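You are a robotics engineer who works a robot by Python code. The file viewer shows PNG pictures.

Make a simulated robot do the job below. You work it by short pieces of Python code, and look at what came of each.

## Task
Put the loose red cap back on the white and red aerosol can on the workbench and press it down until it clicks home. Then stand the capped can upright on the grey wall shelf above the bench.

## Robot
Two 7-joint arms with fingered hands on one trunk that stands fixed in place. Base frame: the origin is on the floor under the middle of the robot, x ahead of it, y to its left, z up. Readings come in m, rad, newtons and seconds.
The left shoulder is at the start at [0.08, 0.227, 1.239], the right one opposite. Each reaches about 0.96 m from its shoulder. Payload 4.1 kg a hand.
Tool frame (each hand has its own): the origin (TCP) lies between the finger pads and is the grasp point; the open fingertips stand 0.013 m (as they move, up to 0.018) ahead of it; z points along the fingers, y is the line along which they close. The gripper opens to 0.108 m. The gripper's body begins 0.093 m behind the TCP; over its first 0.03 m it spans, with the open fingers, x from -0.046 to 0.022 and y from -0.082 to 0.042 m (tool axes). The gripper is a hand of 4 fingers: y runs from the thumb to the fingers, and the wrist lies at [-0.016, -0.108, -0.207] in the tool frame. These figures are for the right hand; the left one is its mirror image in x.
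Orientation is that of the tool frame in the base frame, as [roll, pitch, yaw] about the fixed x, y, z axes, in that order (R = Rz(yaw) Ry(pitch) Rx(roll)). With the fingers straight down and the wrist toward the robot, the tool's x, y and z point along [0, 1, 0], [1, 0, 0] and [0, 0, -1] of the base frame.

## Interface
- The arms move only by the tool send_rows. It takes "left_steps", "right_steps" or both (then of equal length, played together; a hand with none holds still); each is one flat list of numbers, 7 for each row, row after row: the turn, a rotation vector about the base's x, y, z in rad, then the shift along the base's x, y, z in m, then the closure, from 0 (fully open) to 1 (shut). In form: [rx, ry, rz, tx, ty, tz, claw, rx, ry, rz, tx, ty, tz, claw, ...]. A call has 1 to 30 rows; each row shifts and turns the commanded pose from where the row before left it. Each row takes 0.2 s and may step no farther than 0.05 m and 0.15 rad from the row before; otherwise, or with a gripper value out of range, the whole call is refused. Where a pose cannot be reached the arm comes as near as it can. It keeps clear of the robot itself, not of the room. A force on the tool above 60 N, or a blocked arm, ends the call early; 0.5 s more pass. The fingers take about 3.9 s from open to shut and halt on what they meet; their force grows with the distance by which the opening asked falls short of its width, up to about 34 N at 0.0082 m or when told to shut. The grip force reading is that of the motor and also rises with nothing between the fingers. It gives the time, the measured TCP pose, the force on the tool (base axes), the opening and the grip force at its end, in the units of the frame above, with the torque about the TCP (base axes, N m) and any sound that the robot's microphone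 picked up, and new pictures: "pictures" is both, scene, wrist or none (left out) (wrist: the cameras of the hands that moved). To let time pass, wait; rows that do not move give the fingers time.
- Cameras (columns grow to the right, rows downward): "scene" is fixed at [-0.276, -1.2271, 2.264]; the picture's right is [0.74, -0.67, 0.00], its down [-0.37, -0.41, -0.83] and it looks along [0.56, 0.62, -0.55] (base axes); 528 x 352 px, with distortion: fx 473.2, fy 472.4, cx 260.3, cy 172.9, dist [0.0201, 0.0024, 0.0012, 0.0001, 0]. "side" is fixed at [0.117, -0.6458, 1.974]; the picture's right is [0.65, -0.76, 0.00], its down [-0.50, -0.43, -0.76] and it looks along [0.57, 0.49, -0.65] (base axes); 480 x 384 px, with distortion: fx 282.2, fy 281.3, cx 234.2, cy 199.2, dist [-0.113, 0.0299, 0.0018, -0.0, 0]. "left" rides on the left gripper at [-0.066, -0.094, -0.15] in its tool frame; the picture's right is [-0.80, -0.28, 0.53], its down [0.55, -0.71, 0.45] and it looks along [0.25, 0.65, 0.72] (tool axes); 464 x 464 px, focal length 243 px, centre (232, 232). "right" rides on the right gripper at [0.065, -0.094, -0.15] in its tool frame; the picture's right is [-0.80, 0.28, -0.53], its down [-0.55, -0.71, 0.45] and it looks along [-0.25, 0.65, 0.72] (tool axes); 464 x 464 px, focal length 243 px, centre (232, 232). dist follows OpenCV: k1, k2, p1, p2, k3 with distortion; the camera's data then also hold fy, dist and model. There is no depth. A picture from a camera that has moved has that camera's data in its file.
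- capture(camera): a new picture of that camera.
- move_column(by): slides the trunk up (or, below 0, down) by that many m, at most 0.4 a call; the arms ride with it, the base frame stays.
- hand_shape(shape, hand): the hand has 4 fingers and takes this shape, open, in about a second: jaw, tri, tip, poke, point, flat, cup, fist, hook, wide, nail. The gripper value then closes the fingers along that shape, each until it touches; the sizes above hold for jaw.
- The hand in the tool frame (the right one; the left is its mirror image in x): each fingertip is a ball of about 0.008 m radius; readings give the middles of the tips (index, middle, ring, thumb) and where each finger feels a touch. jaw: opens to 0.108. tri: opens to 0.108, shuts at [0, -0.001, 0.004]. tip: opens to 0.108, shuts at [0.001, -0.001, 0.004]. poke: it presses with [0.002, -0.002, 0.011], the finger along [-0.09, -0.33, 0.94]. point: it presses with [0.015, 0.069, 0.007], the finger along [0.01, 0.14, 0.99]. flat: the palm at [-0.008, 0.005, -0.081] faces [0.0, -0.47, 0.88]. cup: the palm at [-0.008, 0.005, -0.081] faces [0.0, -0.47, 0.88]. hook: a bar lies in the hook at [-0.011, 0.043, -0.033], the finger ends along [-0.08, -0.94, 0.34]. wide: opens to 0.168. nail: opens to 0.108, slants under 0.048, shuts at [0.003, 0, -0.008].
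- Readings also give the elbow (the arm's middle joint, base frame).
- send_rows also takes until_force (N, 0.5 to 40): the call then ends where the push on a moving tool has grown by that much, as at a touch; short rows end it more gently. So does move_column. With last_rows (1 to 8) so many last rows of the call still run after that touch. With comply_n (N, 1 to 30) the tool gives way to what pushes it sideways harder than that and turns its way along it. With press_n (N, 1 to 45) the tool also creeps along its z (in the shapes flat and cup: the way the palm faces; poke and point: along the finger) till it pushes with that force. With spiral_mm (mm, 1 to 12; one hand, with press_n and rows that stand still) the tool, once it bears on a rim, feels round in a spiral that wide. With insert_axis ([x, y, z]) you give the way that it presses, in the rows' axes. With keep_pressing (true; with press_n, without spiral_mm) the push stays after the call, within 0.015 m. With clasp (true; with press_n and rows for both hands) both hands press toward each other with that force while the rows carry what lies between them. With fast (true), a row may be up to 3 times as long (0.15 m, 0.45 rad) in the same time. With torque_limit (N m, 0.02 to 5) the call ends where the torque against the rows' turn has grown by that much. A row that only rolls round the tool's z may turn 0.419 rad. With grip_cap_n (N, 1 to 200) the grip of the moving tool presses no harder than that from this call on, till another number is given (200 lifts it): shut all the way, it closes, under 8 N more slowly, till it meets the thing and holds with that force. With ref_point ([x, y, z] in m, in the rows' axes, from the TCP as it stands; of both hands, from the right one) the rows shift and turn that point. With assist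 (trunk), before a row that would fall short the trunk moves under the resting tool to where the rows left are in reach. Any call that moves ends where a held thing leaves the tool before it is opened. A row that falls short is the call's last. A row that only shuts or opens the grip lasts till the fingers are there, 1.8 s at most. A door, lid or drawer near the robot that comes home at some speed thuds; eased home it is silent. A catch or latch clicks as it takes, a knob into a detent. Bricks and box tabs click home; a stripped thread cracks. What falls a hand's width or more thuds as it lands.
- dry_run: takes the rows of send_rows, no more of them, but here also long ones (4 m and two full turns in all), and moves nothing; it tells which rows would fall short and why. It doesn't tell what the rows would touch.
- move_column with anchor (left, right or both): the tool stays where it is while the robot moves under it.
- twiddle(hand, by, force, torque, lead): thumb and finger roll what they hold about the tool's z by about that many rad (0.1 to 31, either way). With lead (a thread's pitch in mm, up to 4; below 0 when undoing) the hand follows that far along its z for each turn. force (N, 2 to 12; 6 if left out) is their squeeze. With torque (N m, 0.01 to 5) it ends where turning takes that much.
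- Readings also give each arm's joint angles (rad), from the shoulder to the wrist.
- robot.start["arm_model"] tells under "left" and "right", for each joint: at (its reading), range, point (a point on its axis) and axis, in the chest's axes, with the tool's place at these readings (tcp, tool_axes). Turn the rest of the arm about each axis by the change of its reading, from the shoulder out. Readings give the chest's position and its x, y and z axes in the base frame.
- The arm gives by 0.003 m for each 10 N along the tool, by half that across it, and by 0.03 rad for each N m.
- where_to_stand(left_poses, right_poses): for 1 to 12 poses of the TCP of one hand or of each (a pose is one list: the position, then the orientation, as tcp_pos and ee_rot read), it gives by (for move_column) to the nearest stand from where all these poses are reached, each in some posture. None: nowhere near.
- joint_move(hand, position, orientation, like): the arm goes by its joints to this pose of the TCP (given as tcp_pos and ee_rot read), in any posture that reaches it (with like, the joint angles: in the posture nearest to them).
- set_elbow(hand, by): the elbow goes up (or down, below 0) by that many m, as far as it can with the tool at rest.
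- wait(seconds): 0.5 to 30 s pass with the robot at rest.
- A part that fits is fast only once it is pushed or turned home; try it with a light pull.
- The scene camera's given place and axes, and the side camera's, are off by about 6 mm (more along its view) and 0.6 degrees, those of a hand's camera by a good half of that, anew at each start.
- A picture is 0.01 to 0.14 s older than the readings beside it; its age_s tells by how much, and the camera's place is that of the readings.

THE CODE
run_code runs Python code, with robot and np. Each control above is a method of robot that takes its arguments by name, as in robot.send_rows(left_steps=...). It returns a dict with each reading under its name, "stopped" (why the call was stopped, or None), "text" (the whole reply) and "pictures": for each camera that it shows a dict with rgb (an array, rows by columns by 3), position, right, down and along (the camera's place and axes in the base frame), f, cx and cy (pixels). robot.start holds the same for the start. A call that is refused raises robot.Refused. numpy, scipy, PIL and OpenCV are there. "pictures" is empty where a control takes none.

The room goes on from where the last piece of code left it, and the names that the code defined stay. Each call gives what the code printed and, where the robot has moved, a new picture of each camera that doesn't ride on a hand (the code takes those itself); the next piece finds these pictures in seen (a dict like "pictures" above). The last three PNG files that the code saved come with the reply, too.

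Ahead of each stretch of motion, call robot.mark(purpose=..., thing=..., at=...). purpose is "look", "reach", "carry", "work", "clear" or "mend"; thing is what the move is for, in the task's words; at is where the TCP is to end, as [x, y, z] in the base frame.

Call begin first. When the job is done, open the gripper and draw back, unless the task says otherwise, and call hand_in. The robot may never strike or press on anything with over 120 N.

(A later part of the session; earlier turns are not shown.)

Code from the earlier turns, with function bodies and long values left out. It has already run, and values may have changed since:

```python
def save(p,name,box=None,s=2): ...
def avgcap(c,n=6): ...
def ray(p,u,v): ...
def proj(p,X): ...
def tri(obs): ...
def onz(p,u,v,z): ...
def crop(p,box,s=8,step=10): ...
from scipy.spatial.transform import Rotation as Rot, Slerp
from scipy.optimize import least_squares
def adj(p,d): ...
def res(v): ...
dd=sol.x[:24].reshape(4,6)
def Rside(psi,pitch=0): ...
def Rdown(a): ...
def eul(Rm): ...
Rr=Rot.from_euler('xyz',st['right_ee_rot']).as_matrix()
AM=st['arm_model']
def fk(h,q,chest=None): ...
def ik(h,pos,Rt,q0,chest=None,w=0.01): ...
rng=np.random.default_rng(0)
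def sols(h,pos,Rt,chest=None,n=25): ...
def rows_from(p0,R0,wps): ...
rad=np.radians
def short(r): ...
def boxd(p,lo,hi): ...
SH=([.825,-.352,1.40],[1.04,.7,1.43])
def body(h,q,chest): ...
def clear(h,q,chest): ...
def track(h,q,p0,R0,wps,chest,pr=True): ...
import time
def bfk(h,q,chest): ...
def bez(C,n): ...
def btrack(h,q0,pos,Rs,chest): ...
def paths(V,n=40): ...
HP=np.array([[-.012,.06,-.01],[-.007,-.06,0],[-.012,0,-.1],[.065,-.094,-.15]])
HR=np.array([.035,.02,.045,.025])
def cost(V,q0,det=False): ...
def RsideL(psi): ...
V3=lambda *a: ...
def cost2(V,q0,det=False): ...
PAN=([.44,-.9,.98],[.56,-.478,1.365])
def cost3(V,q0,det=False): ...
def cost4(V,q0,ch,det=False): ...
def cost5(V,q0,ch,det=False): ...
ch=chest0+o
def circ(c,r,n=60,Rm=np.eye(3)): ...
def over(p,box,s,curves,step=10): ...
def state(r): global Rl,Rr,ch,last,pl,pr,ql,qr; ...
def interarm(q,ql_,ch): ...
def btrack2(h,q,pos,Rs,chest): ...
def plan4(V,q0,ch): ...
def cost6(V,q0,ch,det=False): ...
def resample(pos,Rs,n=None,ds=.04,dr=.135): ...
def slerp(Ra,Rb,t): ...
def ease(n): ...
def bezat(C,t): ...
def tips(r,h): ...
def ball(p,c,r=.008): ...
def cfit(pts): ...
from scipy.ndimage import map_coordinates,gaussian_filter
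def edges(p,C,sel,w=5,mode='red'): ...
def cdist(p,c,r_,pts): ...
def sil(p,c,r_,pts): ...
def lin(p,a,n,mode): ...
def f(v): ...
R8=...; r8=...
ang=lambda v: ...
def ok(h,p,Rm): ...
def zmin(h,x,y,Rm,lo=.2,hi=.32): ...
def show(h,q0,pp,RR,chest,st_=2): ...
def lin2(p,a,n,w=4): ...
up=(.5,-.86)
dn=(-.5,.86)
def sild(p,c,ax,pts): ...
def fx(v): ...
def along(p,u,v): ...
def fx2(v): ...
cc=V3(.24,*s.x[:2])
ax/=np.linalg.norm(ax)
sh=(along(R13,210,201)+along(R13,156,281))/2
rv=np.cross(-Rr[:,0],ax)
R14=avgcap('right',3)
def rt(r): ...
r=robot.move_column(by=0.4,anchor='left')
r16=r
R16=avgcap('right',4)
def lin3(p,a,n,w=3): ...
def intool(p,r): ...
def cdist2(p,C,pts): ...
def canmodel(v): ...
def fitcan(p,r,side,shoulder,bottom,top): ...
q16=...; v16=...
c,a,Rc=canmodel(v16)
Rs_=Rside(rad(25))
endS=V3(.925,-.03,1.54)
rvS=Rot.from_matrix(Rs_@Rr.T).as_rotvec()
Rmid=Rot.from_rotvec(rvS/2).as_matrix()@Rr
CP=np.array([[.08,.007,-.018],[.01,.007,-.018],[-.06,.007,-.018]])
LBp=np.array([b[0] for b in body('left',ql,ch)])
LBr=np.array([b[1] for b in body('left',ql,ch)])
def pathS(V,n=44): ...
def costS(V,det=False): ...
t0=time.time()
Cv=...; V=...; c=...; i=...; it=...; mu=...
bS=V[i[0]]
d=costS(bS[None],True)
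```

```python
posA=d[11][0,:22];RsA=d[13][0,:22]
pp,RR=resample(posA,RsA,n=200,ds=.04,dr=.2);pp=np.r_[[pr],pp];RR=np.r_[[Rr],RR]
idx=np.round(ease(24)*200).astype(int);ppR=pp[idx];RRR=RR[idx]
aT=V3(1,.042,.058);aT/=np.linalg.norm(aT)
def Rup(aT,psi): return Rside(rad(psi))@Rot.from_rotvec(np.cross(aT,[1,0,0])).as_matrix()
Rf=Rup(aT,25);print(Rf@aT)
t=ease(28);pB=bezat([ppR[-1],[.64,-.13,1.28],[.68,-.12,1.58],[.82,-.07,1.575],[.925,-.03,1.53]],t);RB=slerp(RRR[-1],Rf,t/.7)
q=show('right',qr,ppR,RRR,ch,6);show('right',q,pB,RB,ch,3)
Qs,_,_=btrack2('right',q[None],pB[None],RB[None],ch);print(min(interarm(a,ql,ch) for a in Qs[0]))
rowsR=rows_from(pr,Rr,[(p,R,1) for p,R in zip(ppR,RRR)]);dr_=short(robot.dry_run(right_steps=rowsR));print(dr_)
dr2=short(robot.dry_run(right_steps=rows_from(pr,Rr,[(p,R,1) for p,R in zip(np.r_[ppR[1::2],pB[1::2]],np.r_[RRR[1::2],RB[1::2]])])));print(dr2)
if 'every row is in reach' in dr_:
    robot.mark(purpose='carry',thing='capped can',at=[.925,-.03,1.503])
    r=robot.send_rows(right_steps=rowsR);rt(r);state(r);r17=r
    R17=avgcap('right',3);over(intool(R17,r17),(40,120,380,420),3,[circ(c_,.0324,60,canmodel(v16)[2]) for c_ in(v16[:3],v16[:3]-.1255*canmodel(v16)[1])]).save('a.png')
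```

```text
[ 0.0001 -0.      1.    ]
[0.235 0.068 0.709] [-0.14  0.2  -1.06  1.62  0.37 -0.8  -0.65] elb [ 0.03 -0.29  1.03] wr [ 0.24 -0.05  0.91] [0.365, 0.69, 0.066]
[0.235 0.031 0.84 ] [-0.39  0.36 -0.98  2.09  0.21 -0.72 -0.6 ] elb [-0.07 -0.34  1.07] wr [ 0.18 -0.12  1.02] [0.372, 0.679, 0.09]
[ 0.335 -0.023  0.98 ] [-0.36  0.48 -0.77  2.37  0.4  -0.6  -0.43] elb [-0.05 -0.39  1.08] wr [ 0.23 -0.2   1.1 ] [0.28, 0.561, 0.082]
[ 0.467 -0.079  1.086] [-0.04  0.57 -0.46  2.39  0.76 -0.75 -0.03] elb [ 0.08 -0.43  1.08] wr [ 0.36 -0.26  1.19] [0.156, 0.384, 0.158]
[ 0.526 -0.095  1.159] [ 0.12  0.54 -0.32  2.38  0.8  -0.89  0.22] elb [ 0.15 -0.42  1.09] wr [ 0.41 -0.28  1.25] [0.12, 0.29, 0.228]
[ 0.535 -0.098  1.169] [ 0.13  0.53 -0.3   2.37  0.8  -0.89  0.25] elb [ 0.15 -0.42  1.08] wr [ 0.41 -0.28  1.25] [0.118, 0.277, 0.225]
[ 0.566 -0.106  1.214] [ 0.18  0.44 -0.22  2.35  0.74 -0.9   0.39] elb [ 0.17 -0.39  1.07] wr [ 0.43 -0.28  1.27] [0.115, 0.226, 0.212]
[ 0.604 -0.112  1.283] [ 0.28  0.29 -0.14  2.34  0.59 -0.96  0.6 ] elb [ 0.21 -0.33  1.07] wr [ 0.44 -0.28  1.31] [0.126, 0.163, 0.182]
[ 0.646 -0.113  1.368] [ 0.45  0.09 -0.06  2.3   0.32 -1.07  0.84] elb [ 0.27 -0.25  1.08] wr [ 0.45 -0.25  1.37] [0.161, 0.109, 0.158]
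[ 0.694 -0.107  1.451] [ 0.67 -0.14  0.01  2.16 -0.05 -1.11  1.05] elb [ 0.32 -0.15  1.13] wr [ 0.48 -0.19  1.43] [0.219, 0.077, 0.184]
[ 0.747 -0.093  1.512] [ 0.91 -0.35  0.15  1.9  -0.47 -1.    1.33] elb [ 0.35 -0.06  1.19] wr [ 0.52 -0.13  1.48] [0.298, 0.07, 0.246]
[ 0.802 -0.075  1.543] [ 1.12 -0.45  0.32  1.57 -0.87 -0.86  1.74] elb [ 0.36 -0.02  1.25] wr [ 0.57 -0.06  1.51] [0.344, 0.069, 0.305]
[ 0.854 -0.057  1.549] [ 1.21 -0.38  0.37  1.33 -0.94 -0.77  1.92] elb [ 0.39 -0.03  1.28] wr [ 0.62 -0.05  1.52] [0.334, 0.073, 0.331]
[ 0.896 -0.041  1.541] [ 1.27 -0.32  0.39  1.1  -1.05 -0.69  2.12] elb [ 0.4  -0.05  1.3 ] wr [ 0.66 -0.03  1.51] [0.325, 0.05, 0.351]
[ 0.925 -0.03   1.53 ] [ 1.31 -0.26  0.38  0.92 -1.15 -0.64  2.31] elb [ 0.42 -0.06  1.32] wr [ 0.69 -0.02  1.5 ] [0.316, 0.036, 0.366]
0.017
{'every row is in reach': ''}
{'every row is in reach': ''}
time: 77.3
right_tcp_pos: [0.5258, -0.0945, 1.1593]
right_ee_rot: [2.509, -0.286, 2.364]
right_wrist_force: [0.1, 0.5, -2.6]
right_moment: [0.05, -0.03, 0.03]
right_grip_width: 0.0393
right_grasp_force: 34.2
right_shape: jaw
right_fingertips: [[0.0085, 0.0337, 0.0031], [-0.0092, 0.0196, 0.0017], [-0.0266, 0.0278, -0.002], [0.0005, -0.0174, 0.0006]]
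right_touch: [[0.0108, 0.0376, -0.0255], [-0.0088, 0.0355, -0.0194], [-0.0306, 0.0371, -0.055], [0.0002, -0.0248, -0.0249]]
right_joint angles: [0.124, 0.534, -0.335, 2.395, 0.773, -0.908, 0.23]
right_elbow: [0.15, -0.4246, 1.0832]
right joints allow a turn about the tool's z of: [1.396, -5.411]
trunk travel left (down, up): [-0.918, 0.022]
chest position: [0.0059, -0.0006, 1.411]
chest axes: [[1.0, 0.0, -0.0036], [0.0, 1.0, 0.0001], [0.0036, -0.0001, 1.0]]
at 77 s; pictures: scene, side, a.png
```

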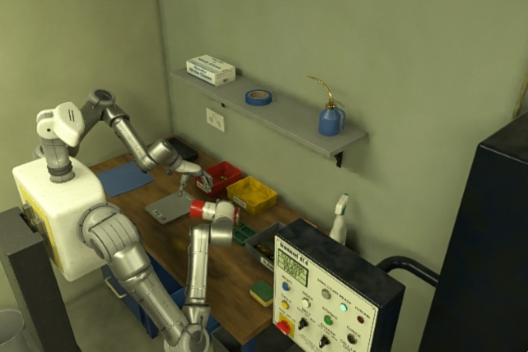

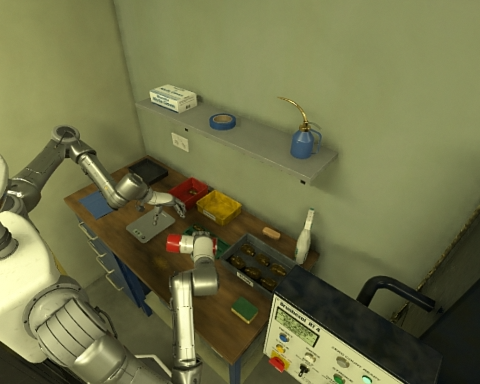

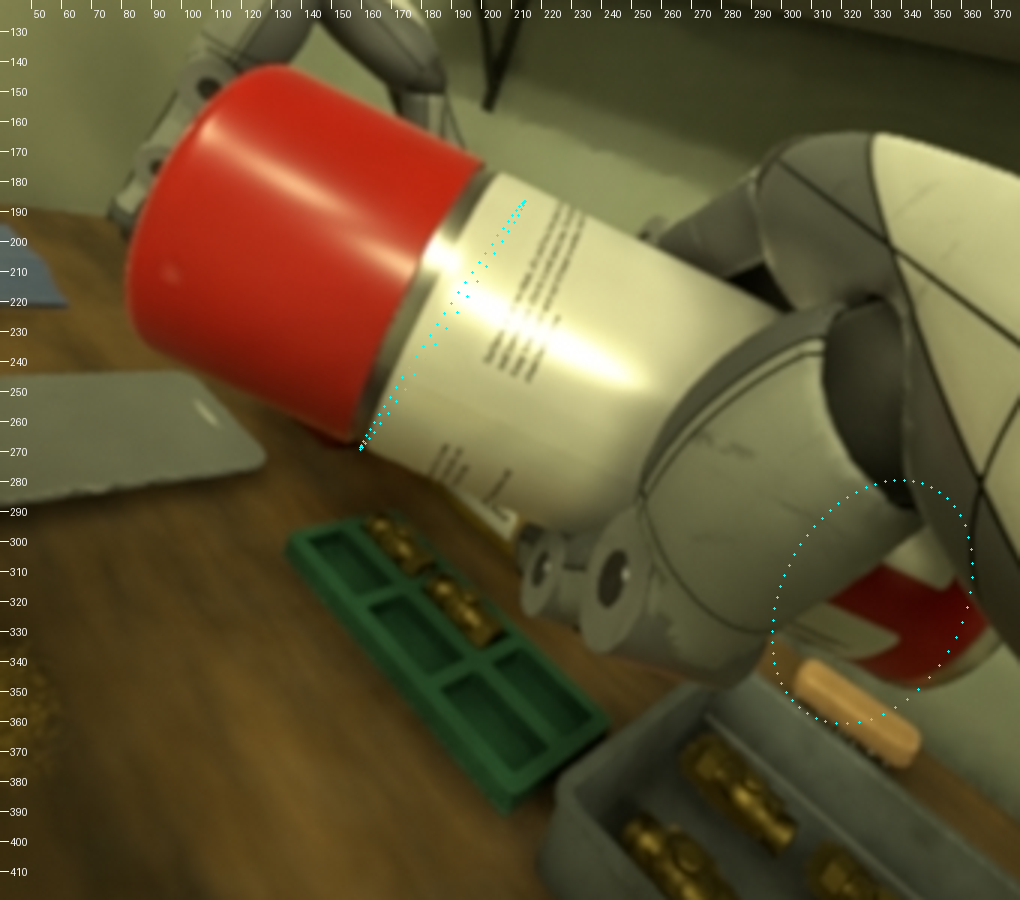

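```python
def fit_now(p,r):
    return fitcan(p,r,[lin3(p,a,up) for a in[(212,179.5),(230,188.5),(250,198),(290,218)]]+[lin3(p,a,dn) for a in[(164,271.5),(180,278.5)]],[lin3(p,a,(.88,.45),2) for a in[(198,189),(177,228),(166,255)]],[lin3(p,a,n,2) for a,n in[((360,343),(.5,.8)),((345,348.5),(0,1)),((332,346),(-.3,1))]],[lin3(p,a,n) for a,n in[((105,156),(-.75,-.66)),((88,188),(-.9,-.4)),((82,213),(-1,0))]])
v17,q17=fit_now(R17,r17)
c,a,Rc=canmodel(v17);over(q17,(40,120,400,380),4,[circ(c,.0324,60,Rc),circ(c-.1255*a,.0324,60,Rc),circ(c+.0475*a,.0295,60,Rc)]).save('a.png')
tp=np.array(r17['right_touch']);print('touch radius',np.linalg.norm(np.cross(tp-c,a),axis=1),'bottom',c-.1255*a)
D17=adj(avgcap('side',4),dd[1]);S17=adj(avgcap('scene',4),dd[0])
def wc(v): 
    c,a,Rc=canmodel(v);return [pr+C@Rr.T for C in[circ(c,.0324,30,Rc),circ(c-.1255*a,.0324,30,Rc),circ(c+.0475*a,.0295,30,Rc)]]
over(D17,(155,215,235,275),12,wc(v17)).save('b.png');over(S17,(180,185,260,245),12,wc(v17)).save('c.png')
```

```text
[ 0.0543  0.0016 -0.0256 -0.0295  0.1888] [-0.4 -1.  -0.2  0.6 -0.9 -0.9  0.1  0.3  0.4  0.1  0.1  0.   1.3 -2.  -0.1]
touch radius [0.0357 0.0367 0.0355 0.0299] bottom [-0.069   0.0052 -0.0488]
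at 77 s; pictures: a.png, b.png, c.png
```

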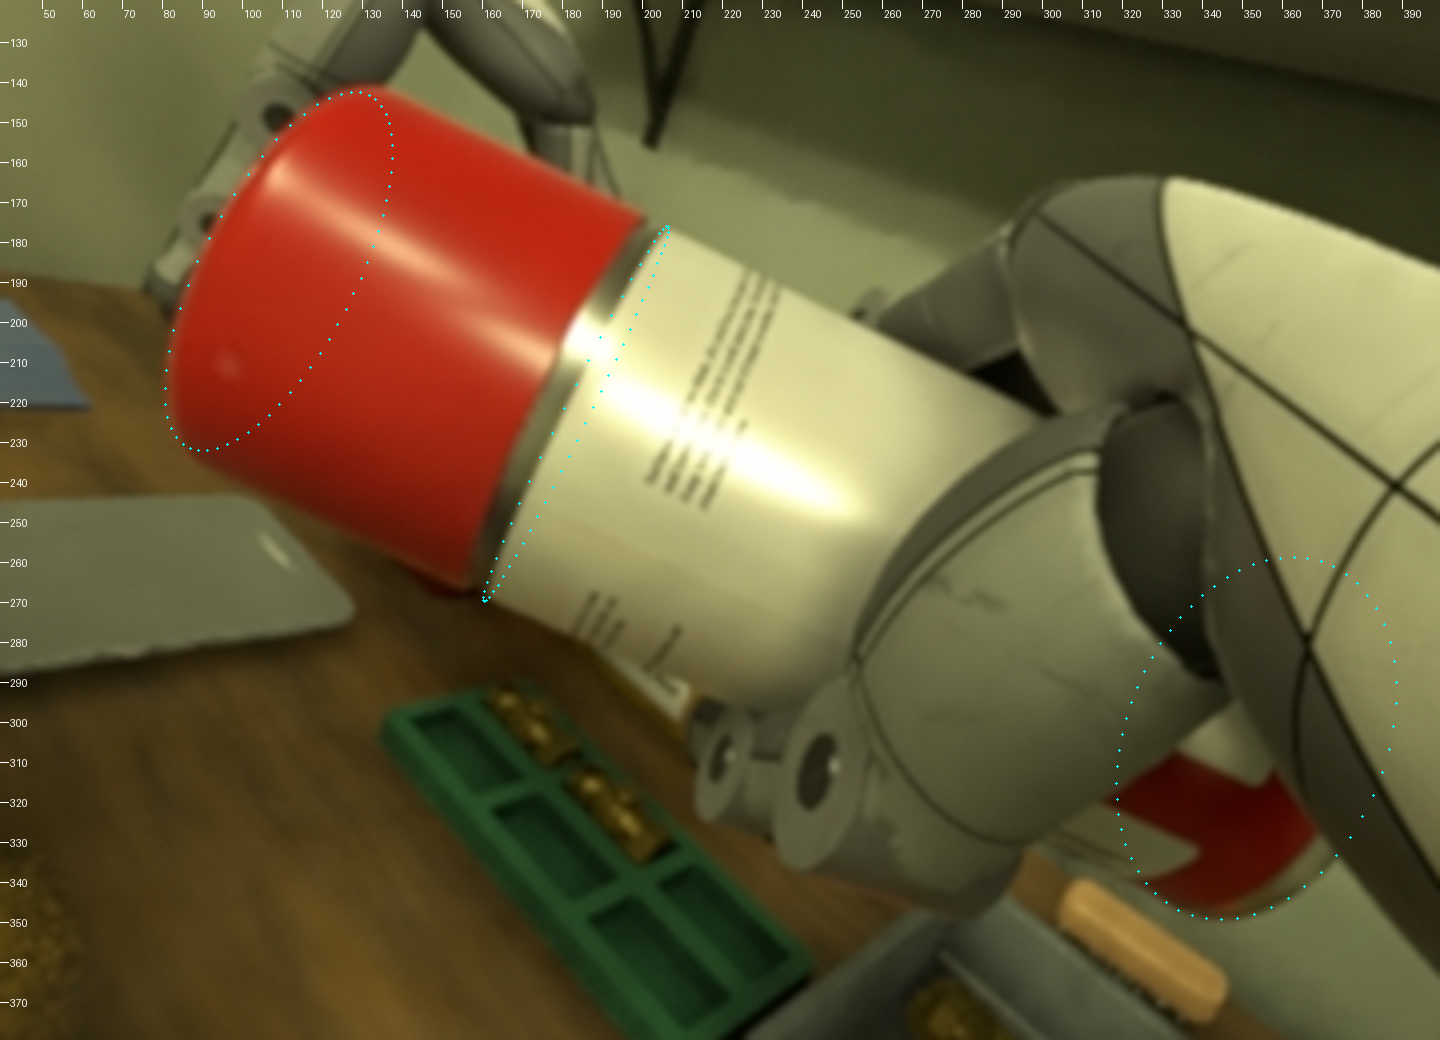

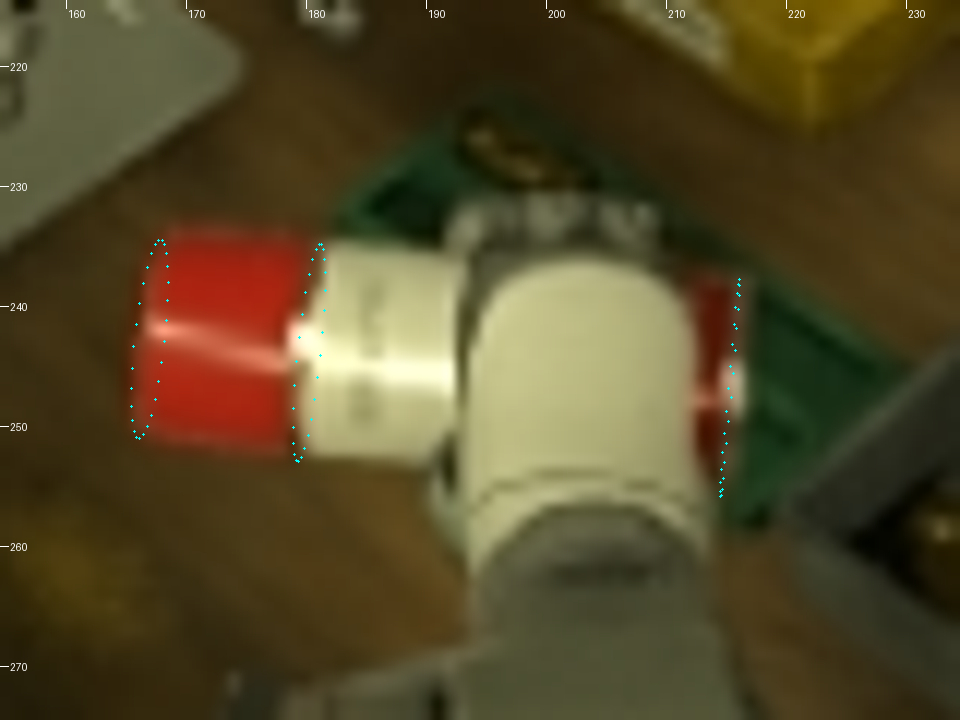

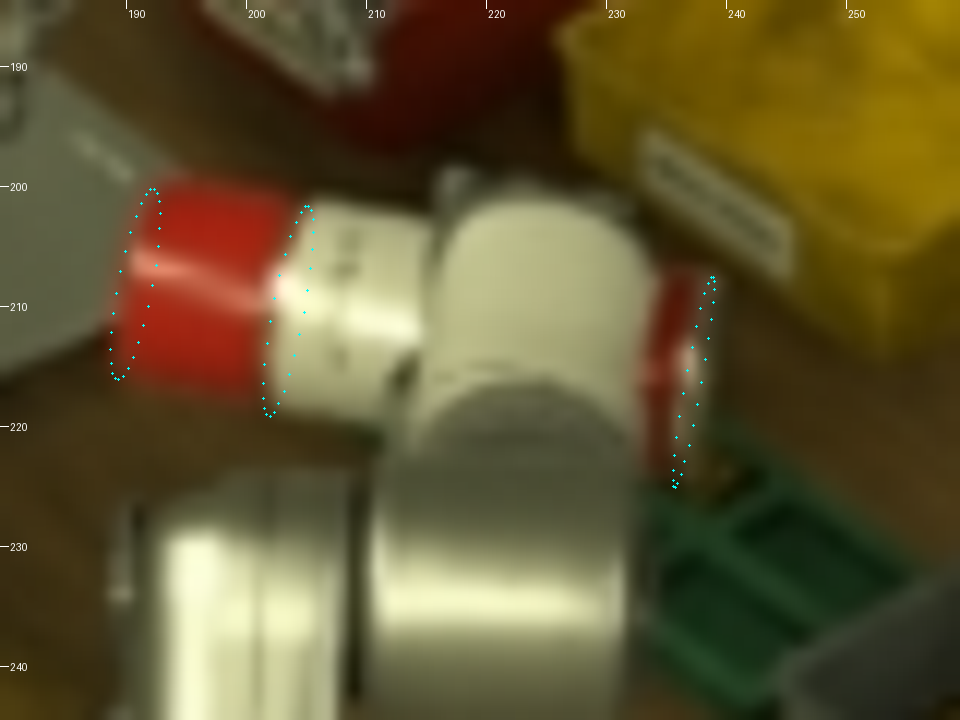

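```python
cT,aT,_=canmodel(v17+np.r_[0,.002,.001,.01,.005]);bT=cT-.1255*aT
Rf=Rup(aT,34);Rf=Rot.from_rotvec(np.cross(Rf@aT,[0,0,1])).as_matrix()@Rf
spot=V3(.893,-.03,1.4285);endS=spot+[0,0,.035]-Rf@bT;print(endS,Rf@aT)
rvS=Rot.from_matrix(Rf@Rr.T).as_rotvec();Rmid=Rot.from_rotvec(rvS/2).as_matrix()@Rr
CP=np.array([cT+.025*aT,cT-.04*aT,cT-.11*aT])
def pathS(V,n=36):
    N=len(V);C=np.concatenate([np.tile(np.r_[pr,-rvS/2],(N,1,1)),V.reshape(N,-1,6),np.tile(np.r_[endS-[.10,.02,-.03],rvS/2],(N,1,1)),np.tile(np.r_[endS,rvS/2],(N,1,1))],1);B=bez(C,n)
    return B[...,:3],Rot.from_rotvec(B[...,3:].reshape(-1,3)).as_matrix().reshape(N,n,3,3)@Rmid,B
mu=np.array([np.r_[.64,-.12,1.3,-rvS*.25],np.r_[.72,-.1,1.6,rvS*.2]]).ravel();Cv=np.diag(np.tile([.04]*3+[.2]*3,2)**2);t0=time.time()
for it in range(70):
    V=rng.multivariate_normal(mu,Cv,150);V[0]=mu;c=costS(V);i=np.argsort(c)[:25];Dv=V[i]-mu;Cv=.75*Cv+.25*Dv.T@Dv/25*1.1;mu=V[i].mean(0)
    if time.time()-t0>30:break
bS=V[i[0]];d=costS(bS[None],True);print(it,np.ravel(d[:10]));print(np.c_[d[11][0],d[10][0],d[12][0,:,3],d[13][0]@aT,d[11][0]+d[13][0]@bT][2::3].round(2))
pos,Rs,_=pathS(bS[None],100);pp,RR=resample(pos[0],Rs[0],n=300,ds=.04,dr=.2);pp=np.r_[[pr],pp];RR=np.r_[[Rr],RR]
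idx=np.round(ease(26)*300).astype(int);ppR=pp[idx];RRR=RR[idx]
rowsR=rows_from(pr,Rr,[(p,R,1) for p,R in zip(ppR,RRR)]);print(short(robot.dry_run(right_steps=rowsR)))
```

```text
[ 0.919  -0.007   1.5405] [0. 0. 1.]
69 [ 1.0415  0.6443  1.9815  0.1003  0.1647  0.045   0.271   0.0901  0.1258 -0.6889]
[[ 0.54 -0.1   1.18  0.18  0.55 -0.29  2.36  0.85 -0.94  0.31  0.17 -0.43  1.09 -0.62  0.76  0.2   0.58 -0.17  1.19]
 [ 0.57 -0.1   1.23  0.32  0.5  -0.24  2.34  0.8  -1.07  0.53  0.23 -0.41  1.1  -0.52  0.8   0.3   0.61 -0.17  1.24]
 [ 0.62 -0.08  1.31  0.52  0.43 -0.22  2.3   0.67 -1.25  0.8   0.3  -0.37  1.12 -0.37  0.83  0.41  0.64 -0.17  1.3 ]
 [ 0.66 -0.07  1.39  0.74  0.35 -0.21  2.2   0.52 -1.4   1.04  0.37 -0.33  1.17 -0.2   0.84  0.5   0.67 -0.15  1.37]
 [ 0.71 -0.06  1.46  0.94  0.28 -0.21  2.04  0.36 -1.49  1.23  0.42 -0.28  1.22 -0.03  0.8   0.6   0.7  -0.14  1.44]
 [ 0.75 -0.04  1.52  1.1   0.21 -0.2   1.86  0.19 -1.49  1.39  0.44 -0.24  1.27  0.1   0.7   0.7   0.73 -0.12  1.49]
 [ 0.79 -0.03  1.56  1.2   0.15 -0.19  1.69  0.03 -1.43  1.56  0.46 -0.21  1.3   0.18  0.57  0.8   0.76 -0.1   1.52]
 [ 0.82 -0.02  1.59  1.24  0.09 -0.18  1.54 -0.13 -1.31  1.74  0.46 -0.18  1.31  0.2   0.42  0.89  0.78 -0.08  1.53]
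 [ 0.84 -0.02  1.59  1.24  0.03 -0.17  1.43 -0.29 -1.16  1.94  0.45 -0.16  1.31  0.16  0.26  0.95  0.81 -0.06  1.53]
 [ 0.87 -0.01  1.58  1.21 -0.02 -0.15  1.31 -0.46 -0.99  2.15  0.44 -0.15  1.29  0.09  0.13  0.99  0.83 -0.05  1.51]
 [ 0.89 -0.01  1.56  1.19 -0.05 -0.13  1.18 -0.63 -0.82  2.38  0.44 -0.14  1.28  0.03  0.04  1.    0.86 -0.04  1.48]
 [ 0.92 -0.01  1.54  1.22 -0.05 -0.12  1.   -0.77 -0.69  2.58  0.44 -0.13  1.29  0.    0.    1.    0.89 -0.03  1.46]]
{'every row is in reach': ''}
at 77 s; pictures: scene, side
```

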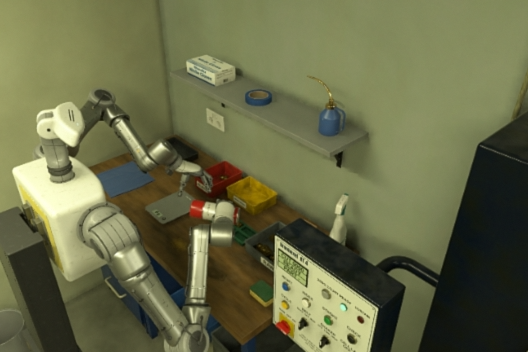

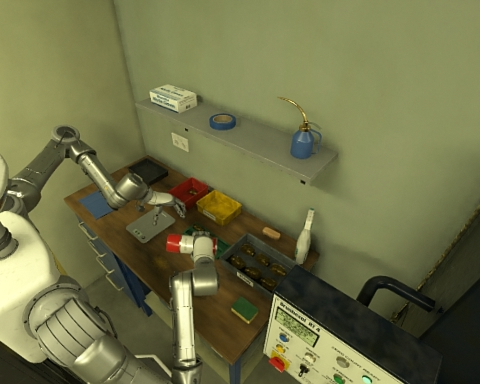

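```python
robot.mark(purpose='carry',thing='capped can',at=(endS-[0,0,.035]).tolist())
r=robot.send_rows(right_steps=rowsR);rt(r);state(r);r18=r
R18=avgcap('right',3);c,a,Rc=canmodel(v17)
over(intool(R18,r18),(40,120,400,380),4,[circ(c,.0324,60,Rc),circ(c-.1255*a,.0324,60,Rc),circ(c+.0475*a,.0295,60,Rc)]).save('a.png')
D18=adj(avgcap('side',4),dd[1]);S18=adj(avgcap('scene',4),dd[0])
over(D18,(180,70,310,190),8,wc(v17)).save('b.png');over(S18,(220,45,340,150),8,wc(v17)).save('c.png')
```

```text
time: 83.8
right_tcp_pos: [0.9195, -0.0094, 1.5375]
right_ee_rot: [-0.097, -1.373, -2.458]
right_wrist_force: [0.4, -1.4, -2.9]
right_moment: [0.07, -0.07, 0.03]
right_grip_width: 0.0389
right_grasp_force: 33.7
right_shape: jaw
right_fingertips: [[0.0085, 0.0337, 0.0031], [-0.0091, 0.0208, 0.002], [-0.0244, 0.028, -0.0008], [0.0005, -0.0174, 0.0006]]
right_touch: [[0.0114, 0.0382, -0.0264], [-0.0081, 0.0368, -0.0196], [-0.03, 0.0365, -0.0551], [0.0001, -0.0249, -0.0259]]
right_joint angles: [1.227, 0.141, -0.45, 1.061, -0.604, -0.826, 2.798]
right_elbow: [0.4541, -0.1952, 1.3047]
right joints allow a turn about the tool's z of: [2.793, -0.524]
trunk travel left (down, up): [-0.918, 0.022]
chest position: [0.0075, 0.0013, 1.4116]
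chest axes: [[1.0, 0.0, -0.0054], [0.0, 1.0, -0.001], [0.0054, 0.001, 1.0]]
at 84 s; pictures: scene, side, a.png, b.png, c.png
```

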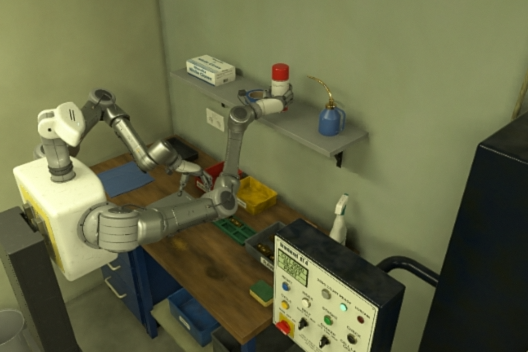

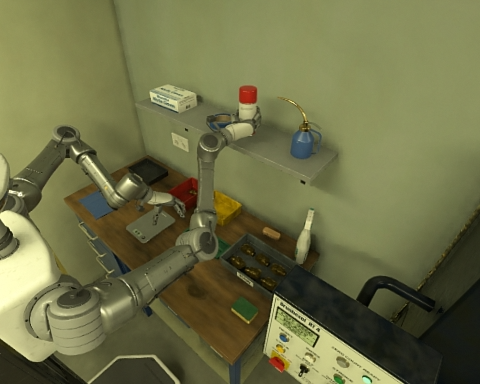

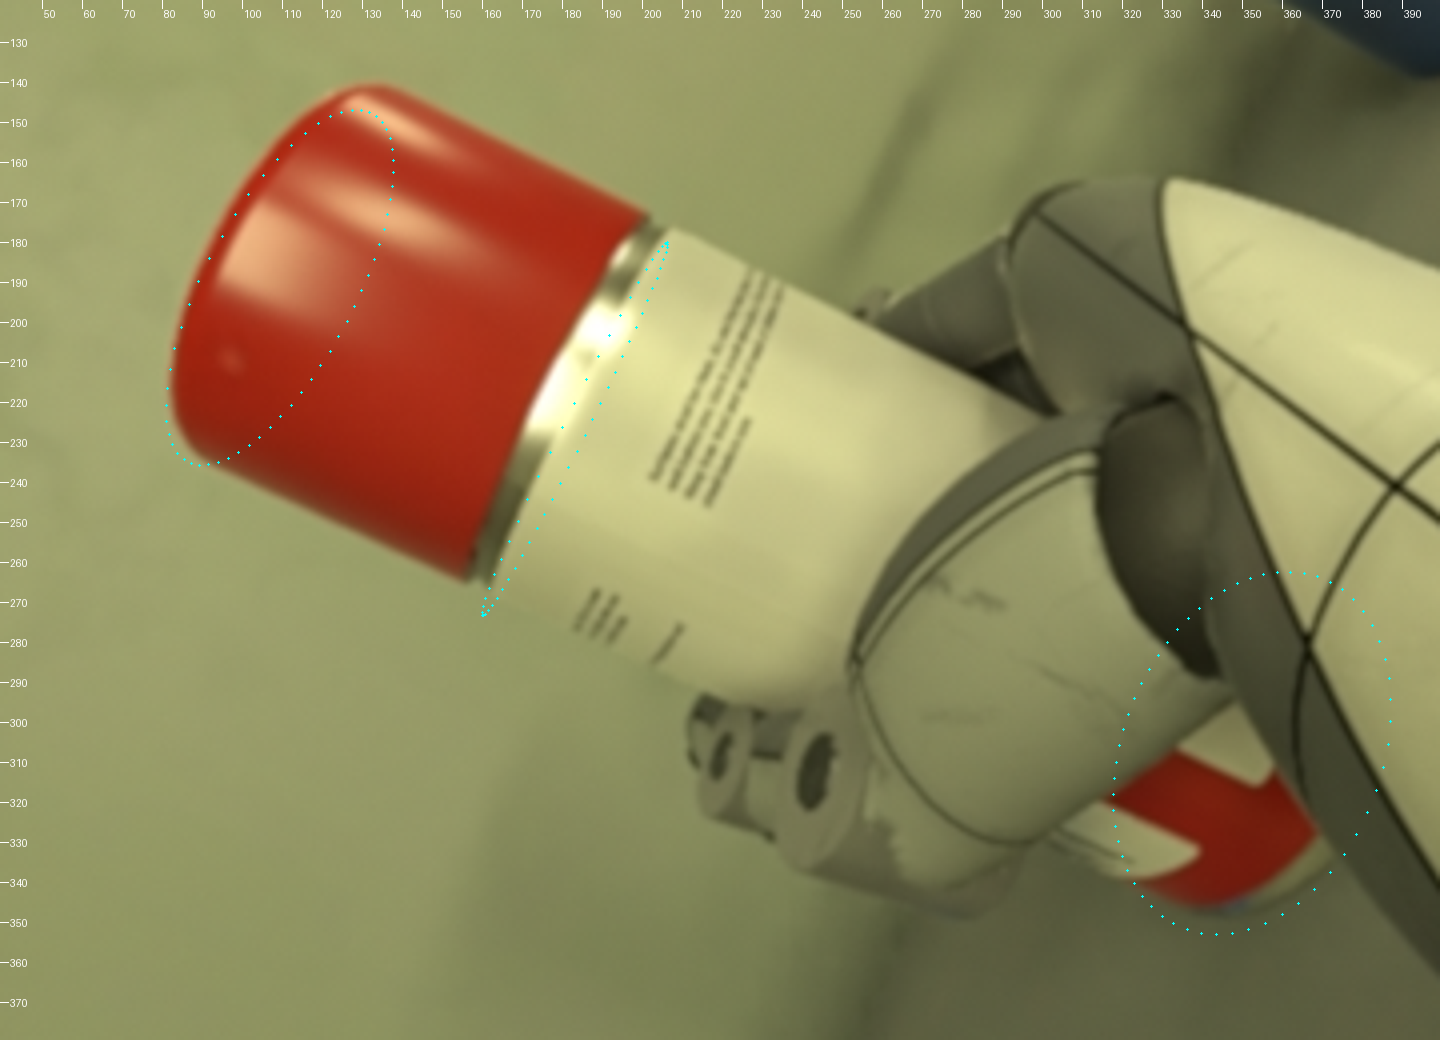

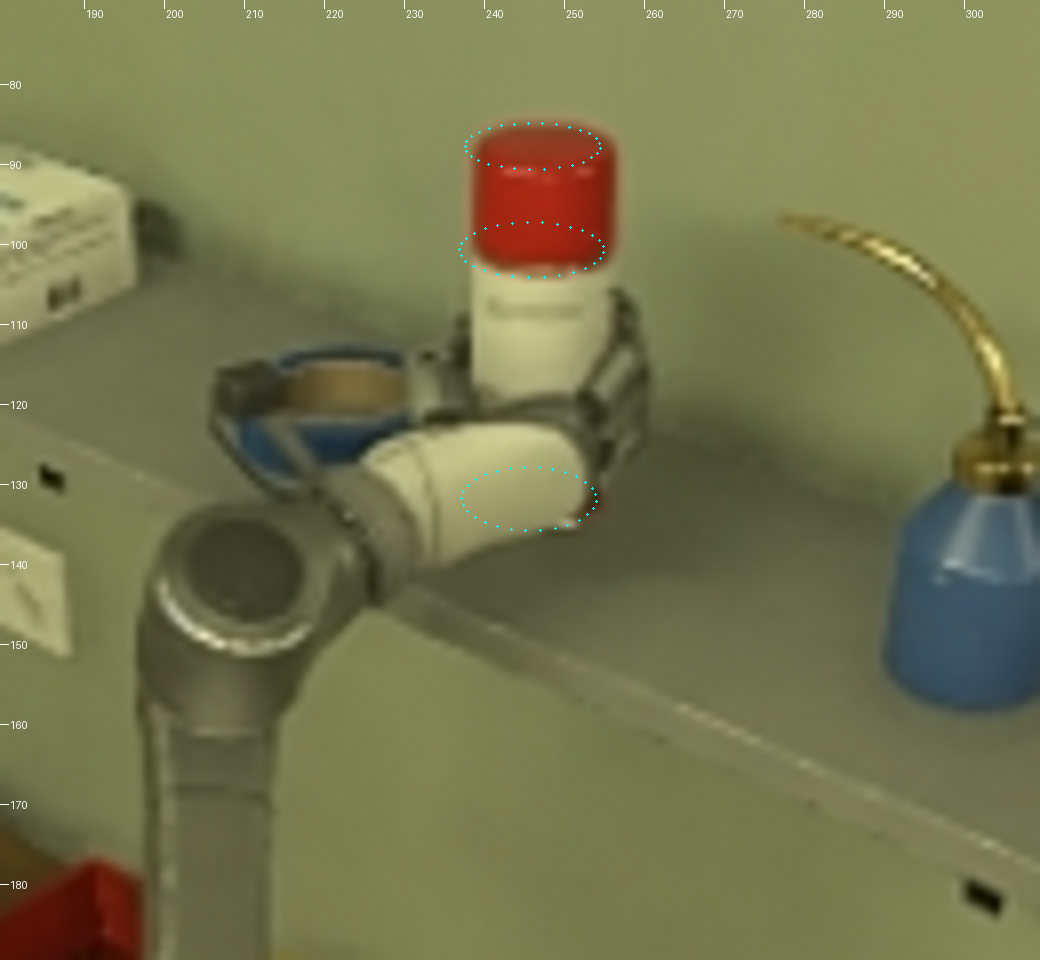

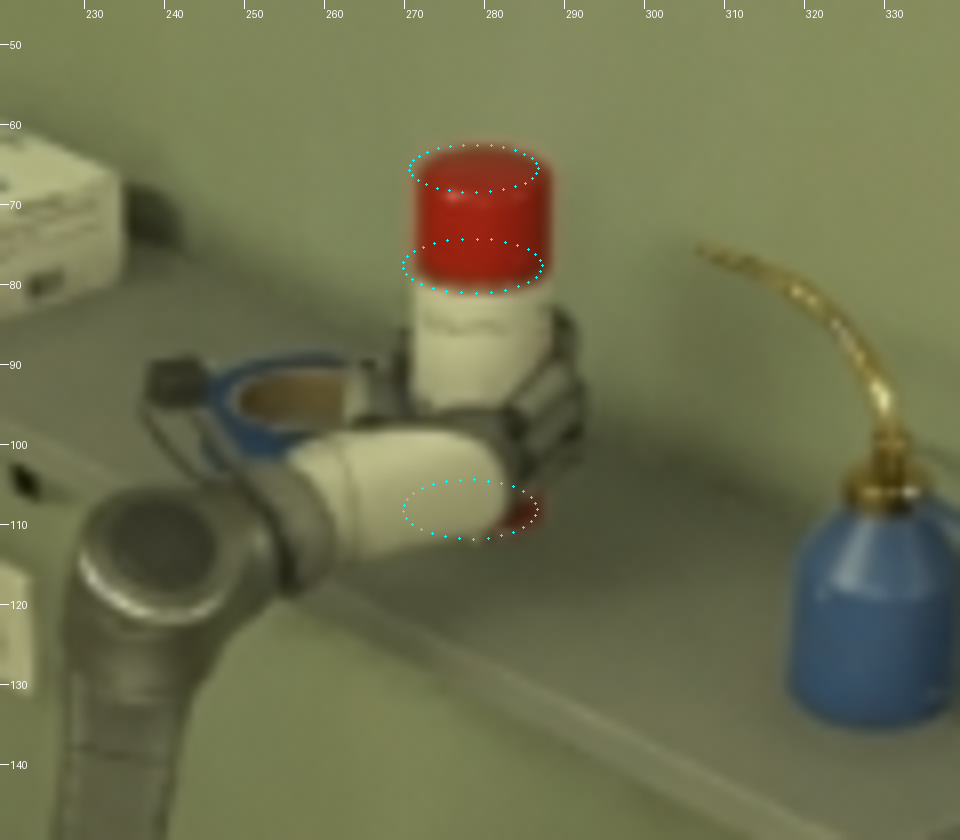

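```python
print(Rr@aT,pr+Rr@bT)
robot.mark(purpose='carry',thing='capped can',at=[.9195,-.0094,1.505])
r=robot.send_rows(right_steps=[0,0,0,0,0,-.005,1]*4+[0,0,0,0,0,-.0025,1]*11,until_force=4);rt(r);state(r);r19=r
print(pr+Rr@bT,Rr@aT)
R19=avgcap('right',3);save(R19,'a.png')
crop(avgcap('side',3),(180,70,310,190),8).save('b.png')
```

```text
[-0.0046 -0.0029  1.    ] [ 0.8937 -0.032   1.4603]
time: 86.4
right_tcp_pos: [0.9196, -0.0082, 1.5078]
right_ee_rot: [-0.097, -1.375, -2.457]
right_wrist_force: [-0.5, 0.5, -2.4]
right_moment: [0.07, -0.02, -0.01]
right_grip_width: 0.0389
right_grasp_force: 33.7
right_shape: jaw
right_fingertips: [[0.0094, 0.0354, 0.0039], [-0.0085, 0.0202, 0.0016], [-0.0244, 0.028, -0.0008], [0.0005, -0.0174, 0.0006]]
right_touch: [[0.0109, 0.0388, -0.0259], [-0.0076, 0.0365, -0.02], [-0.0297, 0.0373, -0.0555], [-0.0002, -0.0248, -0.0249]]
right_joint angles: [1.182, 0.127, -0.45, 1.056, -0.663, -0.799, 2.838]
right_elbow: [0.4469, -0.1936, 1.2871]
right joints allow a turn about the tool's z of: [2.793, -0.349]
trunk travel left (down, up): [-0.918, 0.022]
chest position: [0.0072, 0.0013, 1.4116]
chest axes: [[1.0, 0.0, -0.0052], [0.0, 1.0, -0.001], [0.0052, 0.001, 1.0]]
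stopped in row 11 (right hand): the force on the tool changed by as much as was asked; the commanded pose now lies on the row's line, as far along as the tool got
[ 0.8937 -0.031   1.4307] [-0.0031 -0.0017  1.    ]
at 86 s; pictures: scene, side, a.png, b.png
```

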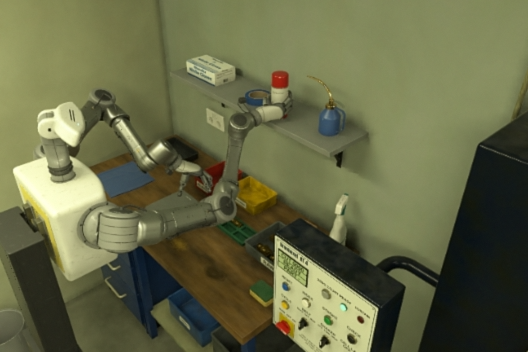

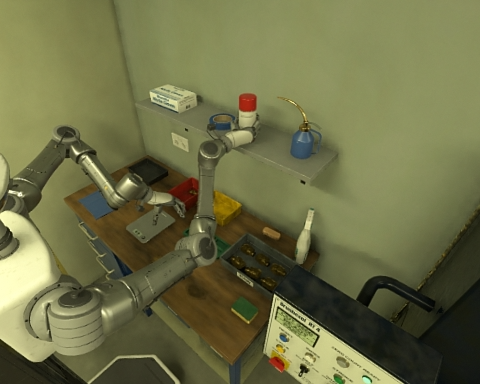

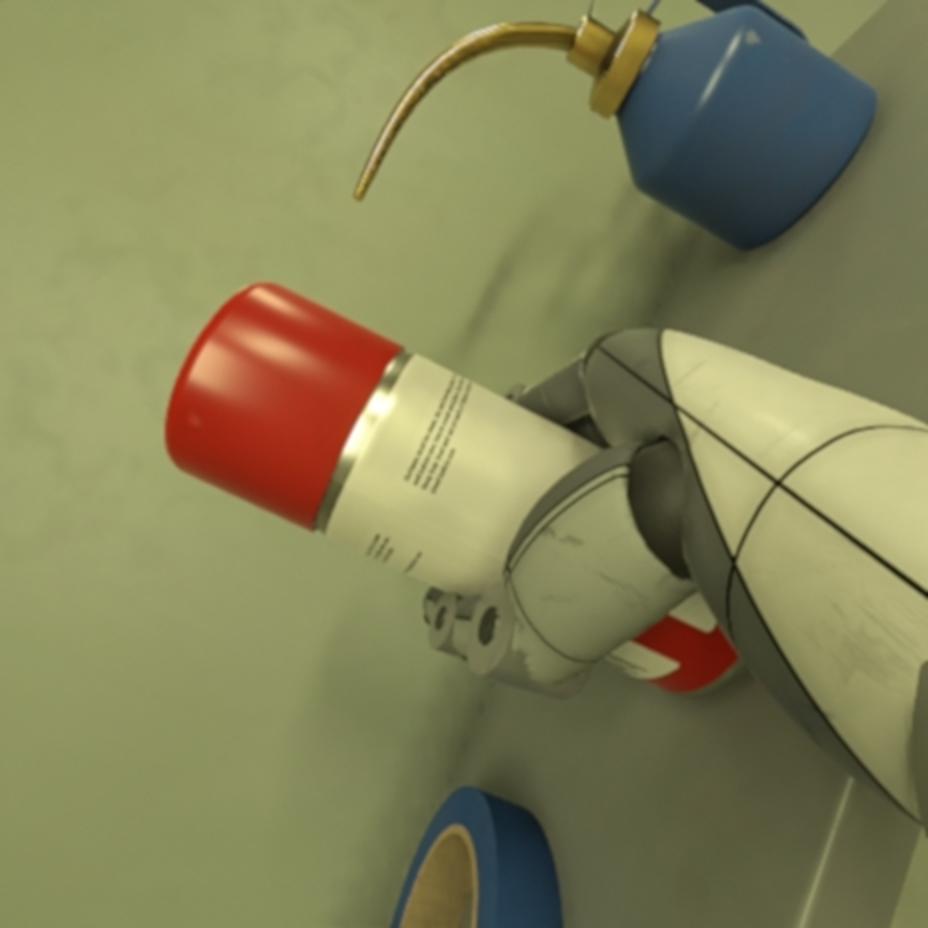

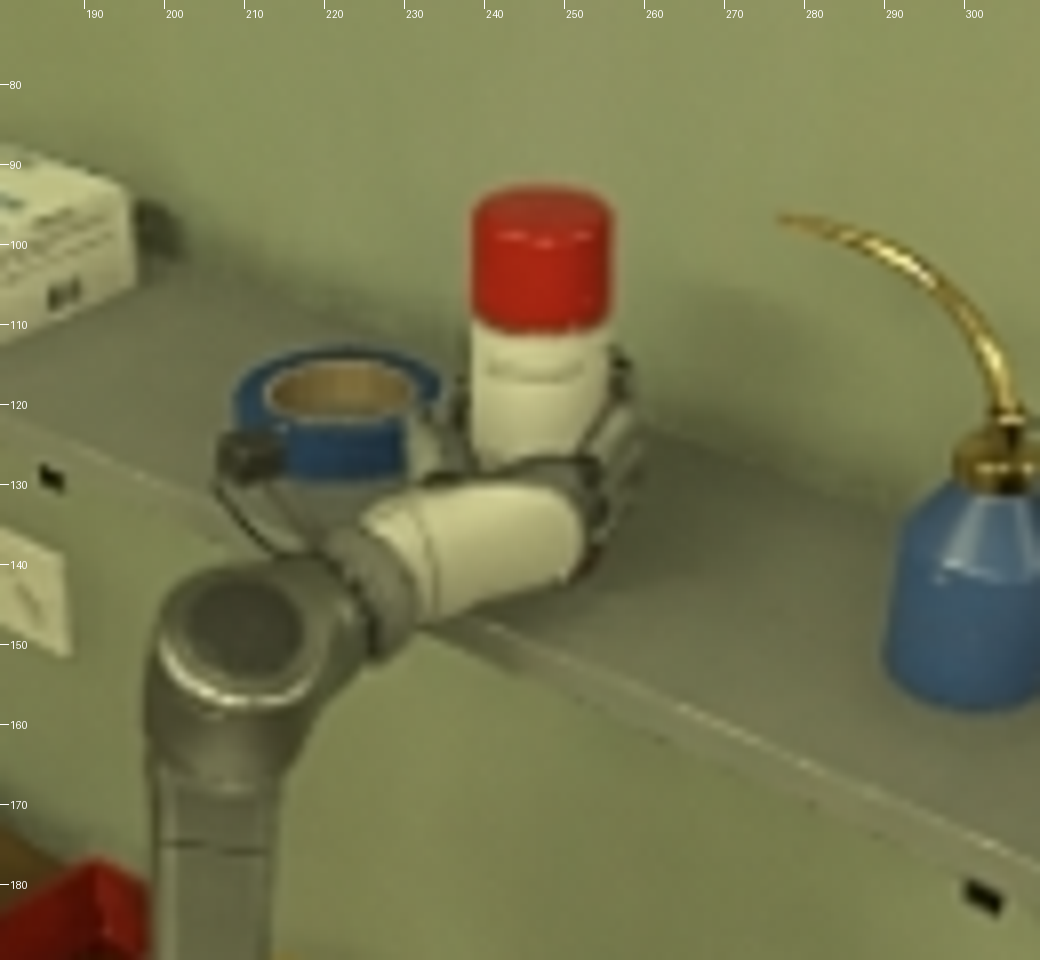

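```python
robot.mark(purpose='clear',thing='capped can',at=[.77,-.09,1.53])
r=robot.send_rows(right_steps=[0,0,0,0,0,-.001,1, 0,0,0,0,0,0,.3, 0,0,0,0,0,0,0]);rt(r);state(r);r20=r
R20=avgcap('right',3);save(R20,'a.png')
crop(avgcap('side',3),(180,70,310,190),8).save('b.png')
```

```text
time: 91.3
right_tcp_pos: [0.9195, -0.0083, 1.5078]
right_ee_rot: [-0.085, -1.376, -2.467]
right_wrist_force: [0.3, -1.1, 0.0]
right_mean force: [0.15, -0.15, 0.13]
right_moment: [-0.01, 0.03, 0.02]
right_grip_width: 0.102
right_grasp_force: 0.0
right_shape: jaw
right_fingertips: [[0.0082, 0.0609, 0.0035], [-0.0087, 0.0608, 0.004], [-0.0277, 0.0628, -0.0006], [-0.007, -0.0611, 0.0023]]
right_joint angles: [1.18, 0.127, -0.452, 1.052, -0.667, -0.798, 2.841]
right_elbow: [0.4445, -0.1934, 1.2925]
right joints allow a turn about the tool's z of: [2.793, -0.349]
trunk travel left (down, up): [-0.918, 0.022]
chest position: [0.007, 0.0023, 1.41]
chest axes: [[1.0, 0.0, -0.0049], [0.0, 1.0, -0.001], [0.0049, 0.001, 1.0]]
at 91 s; pictures: scene, side, a.png, b.png
```

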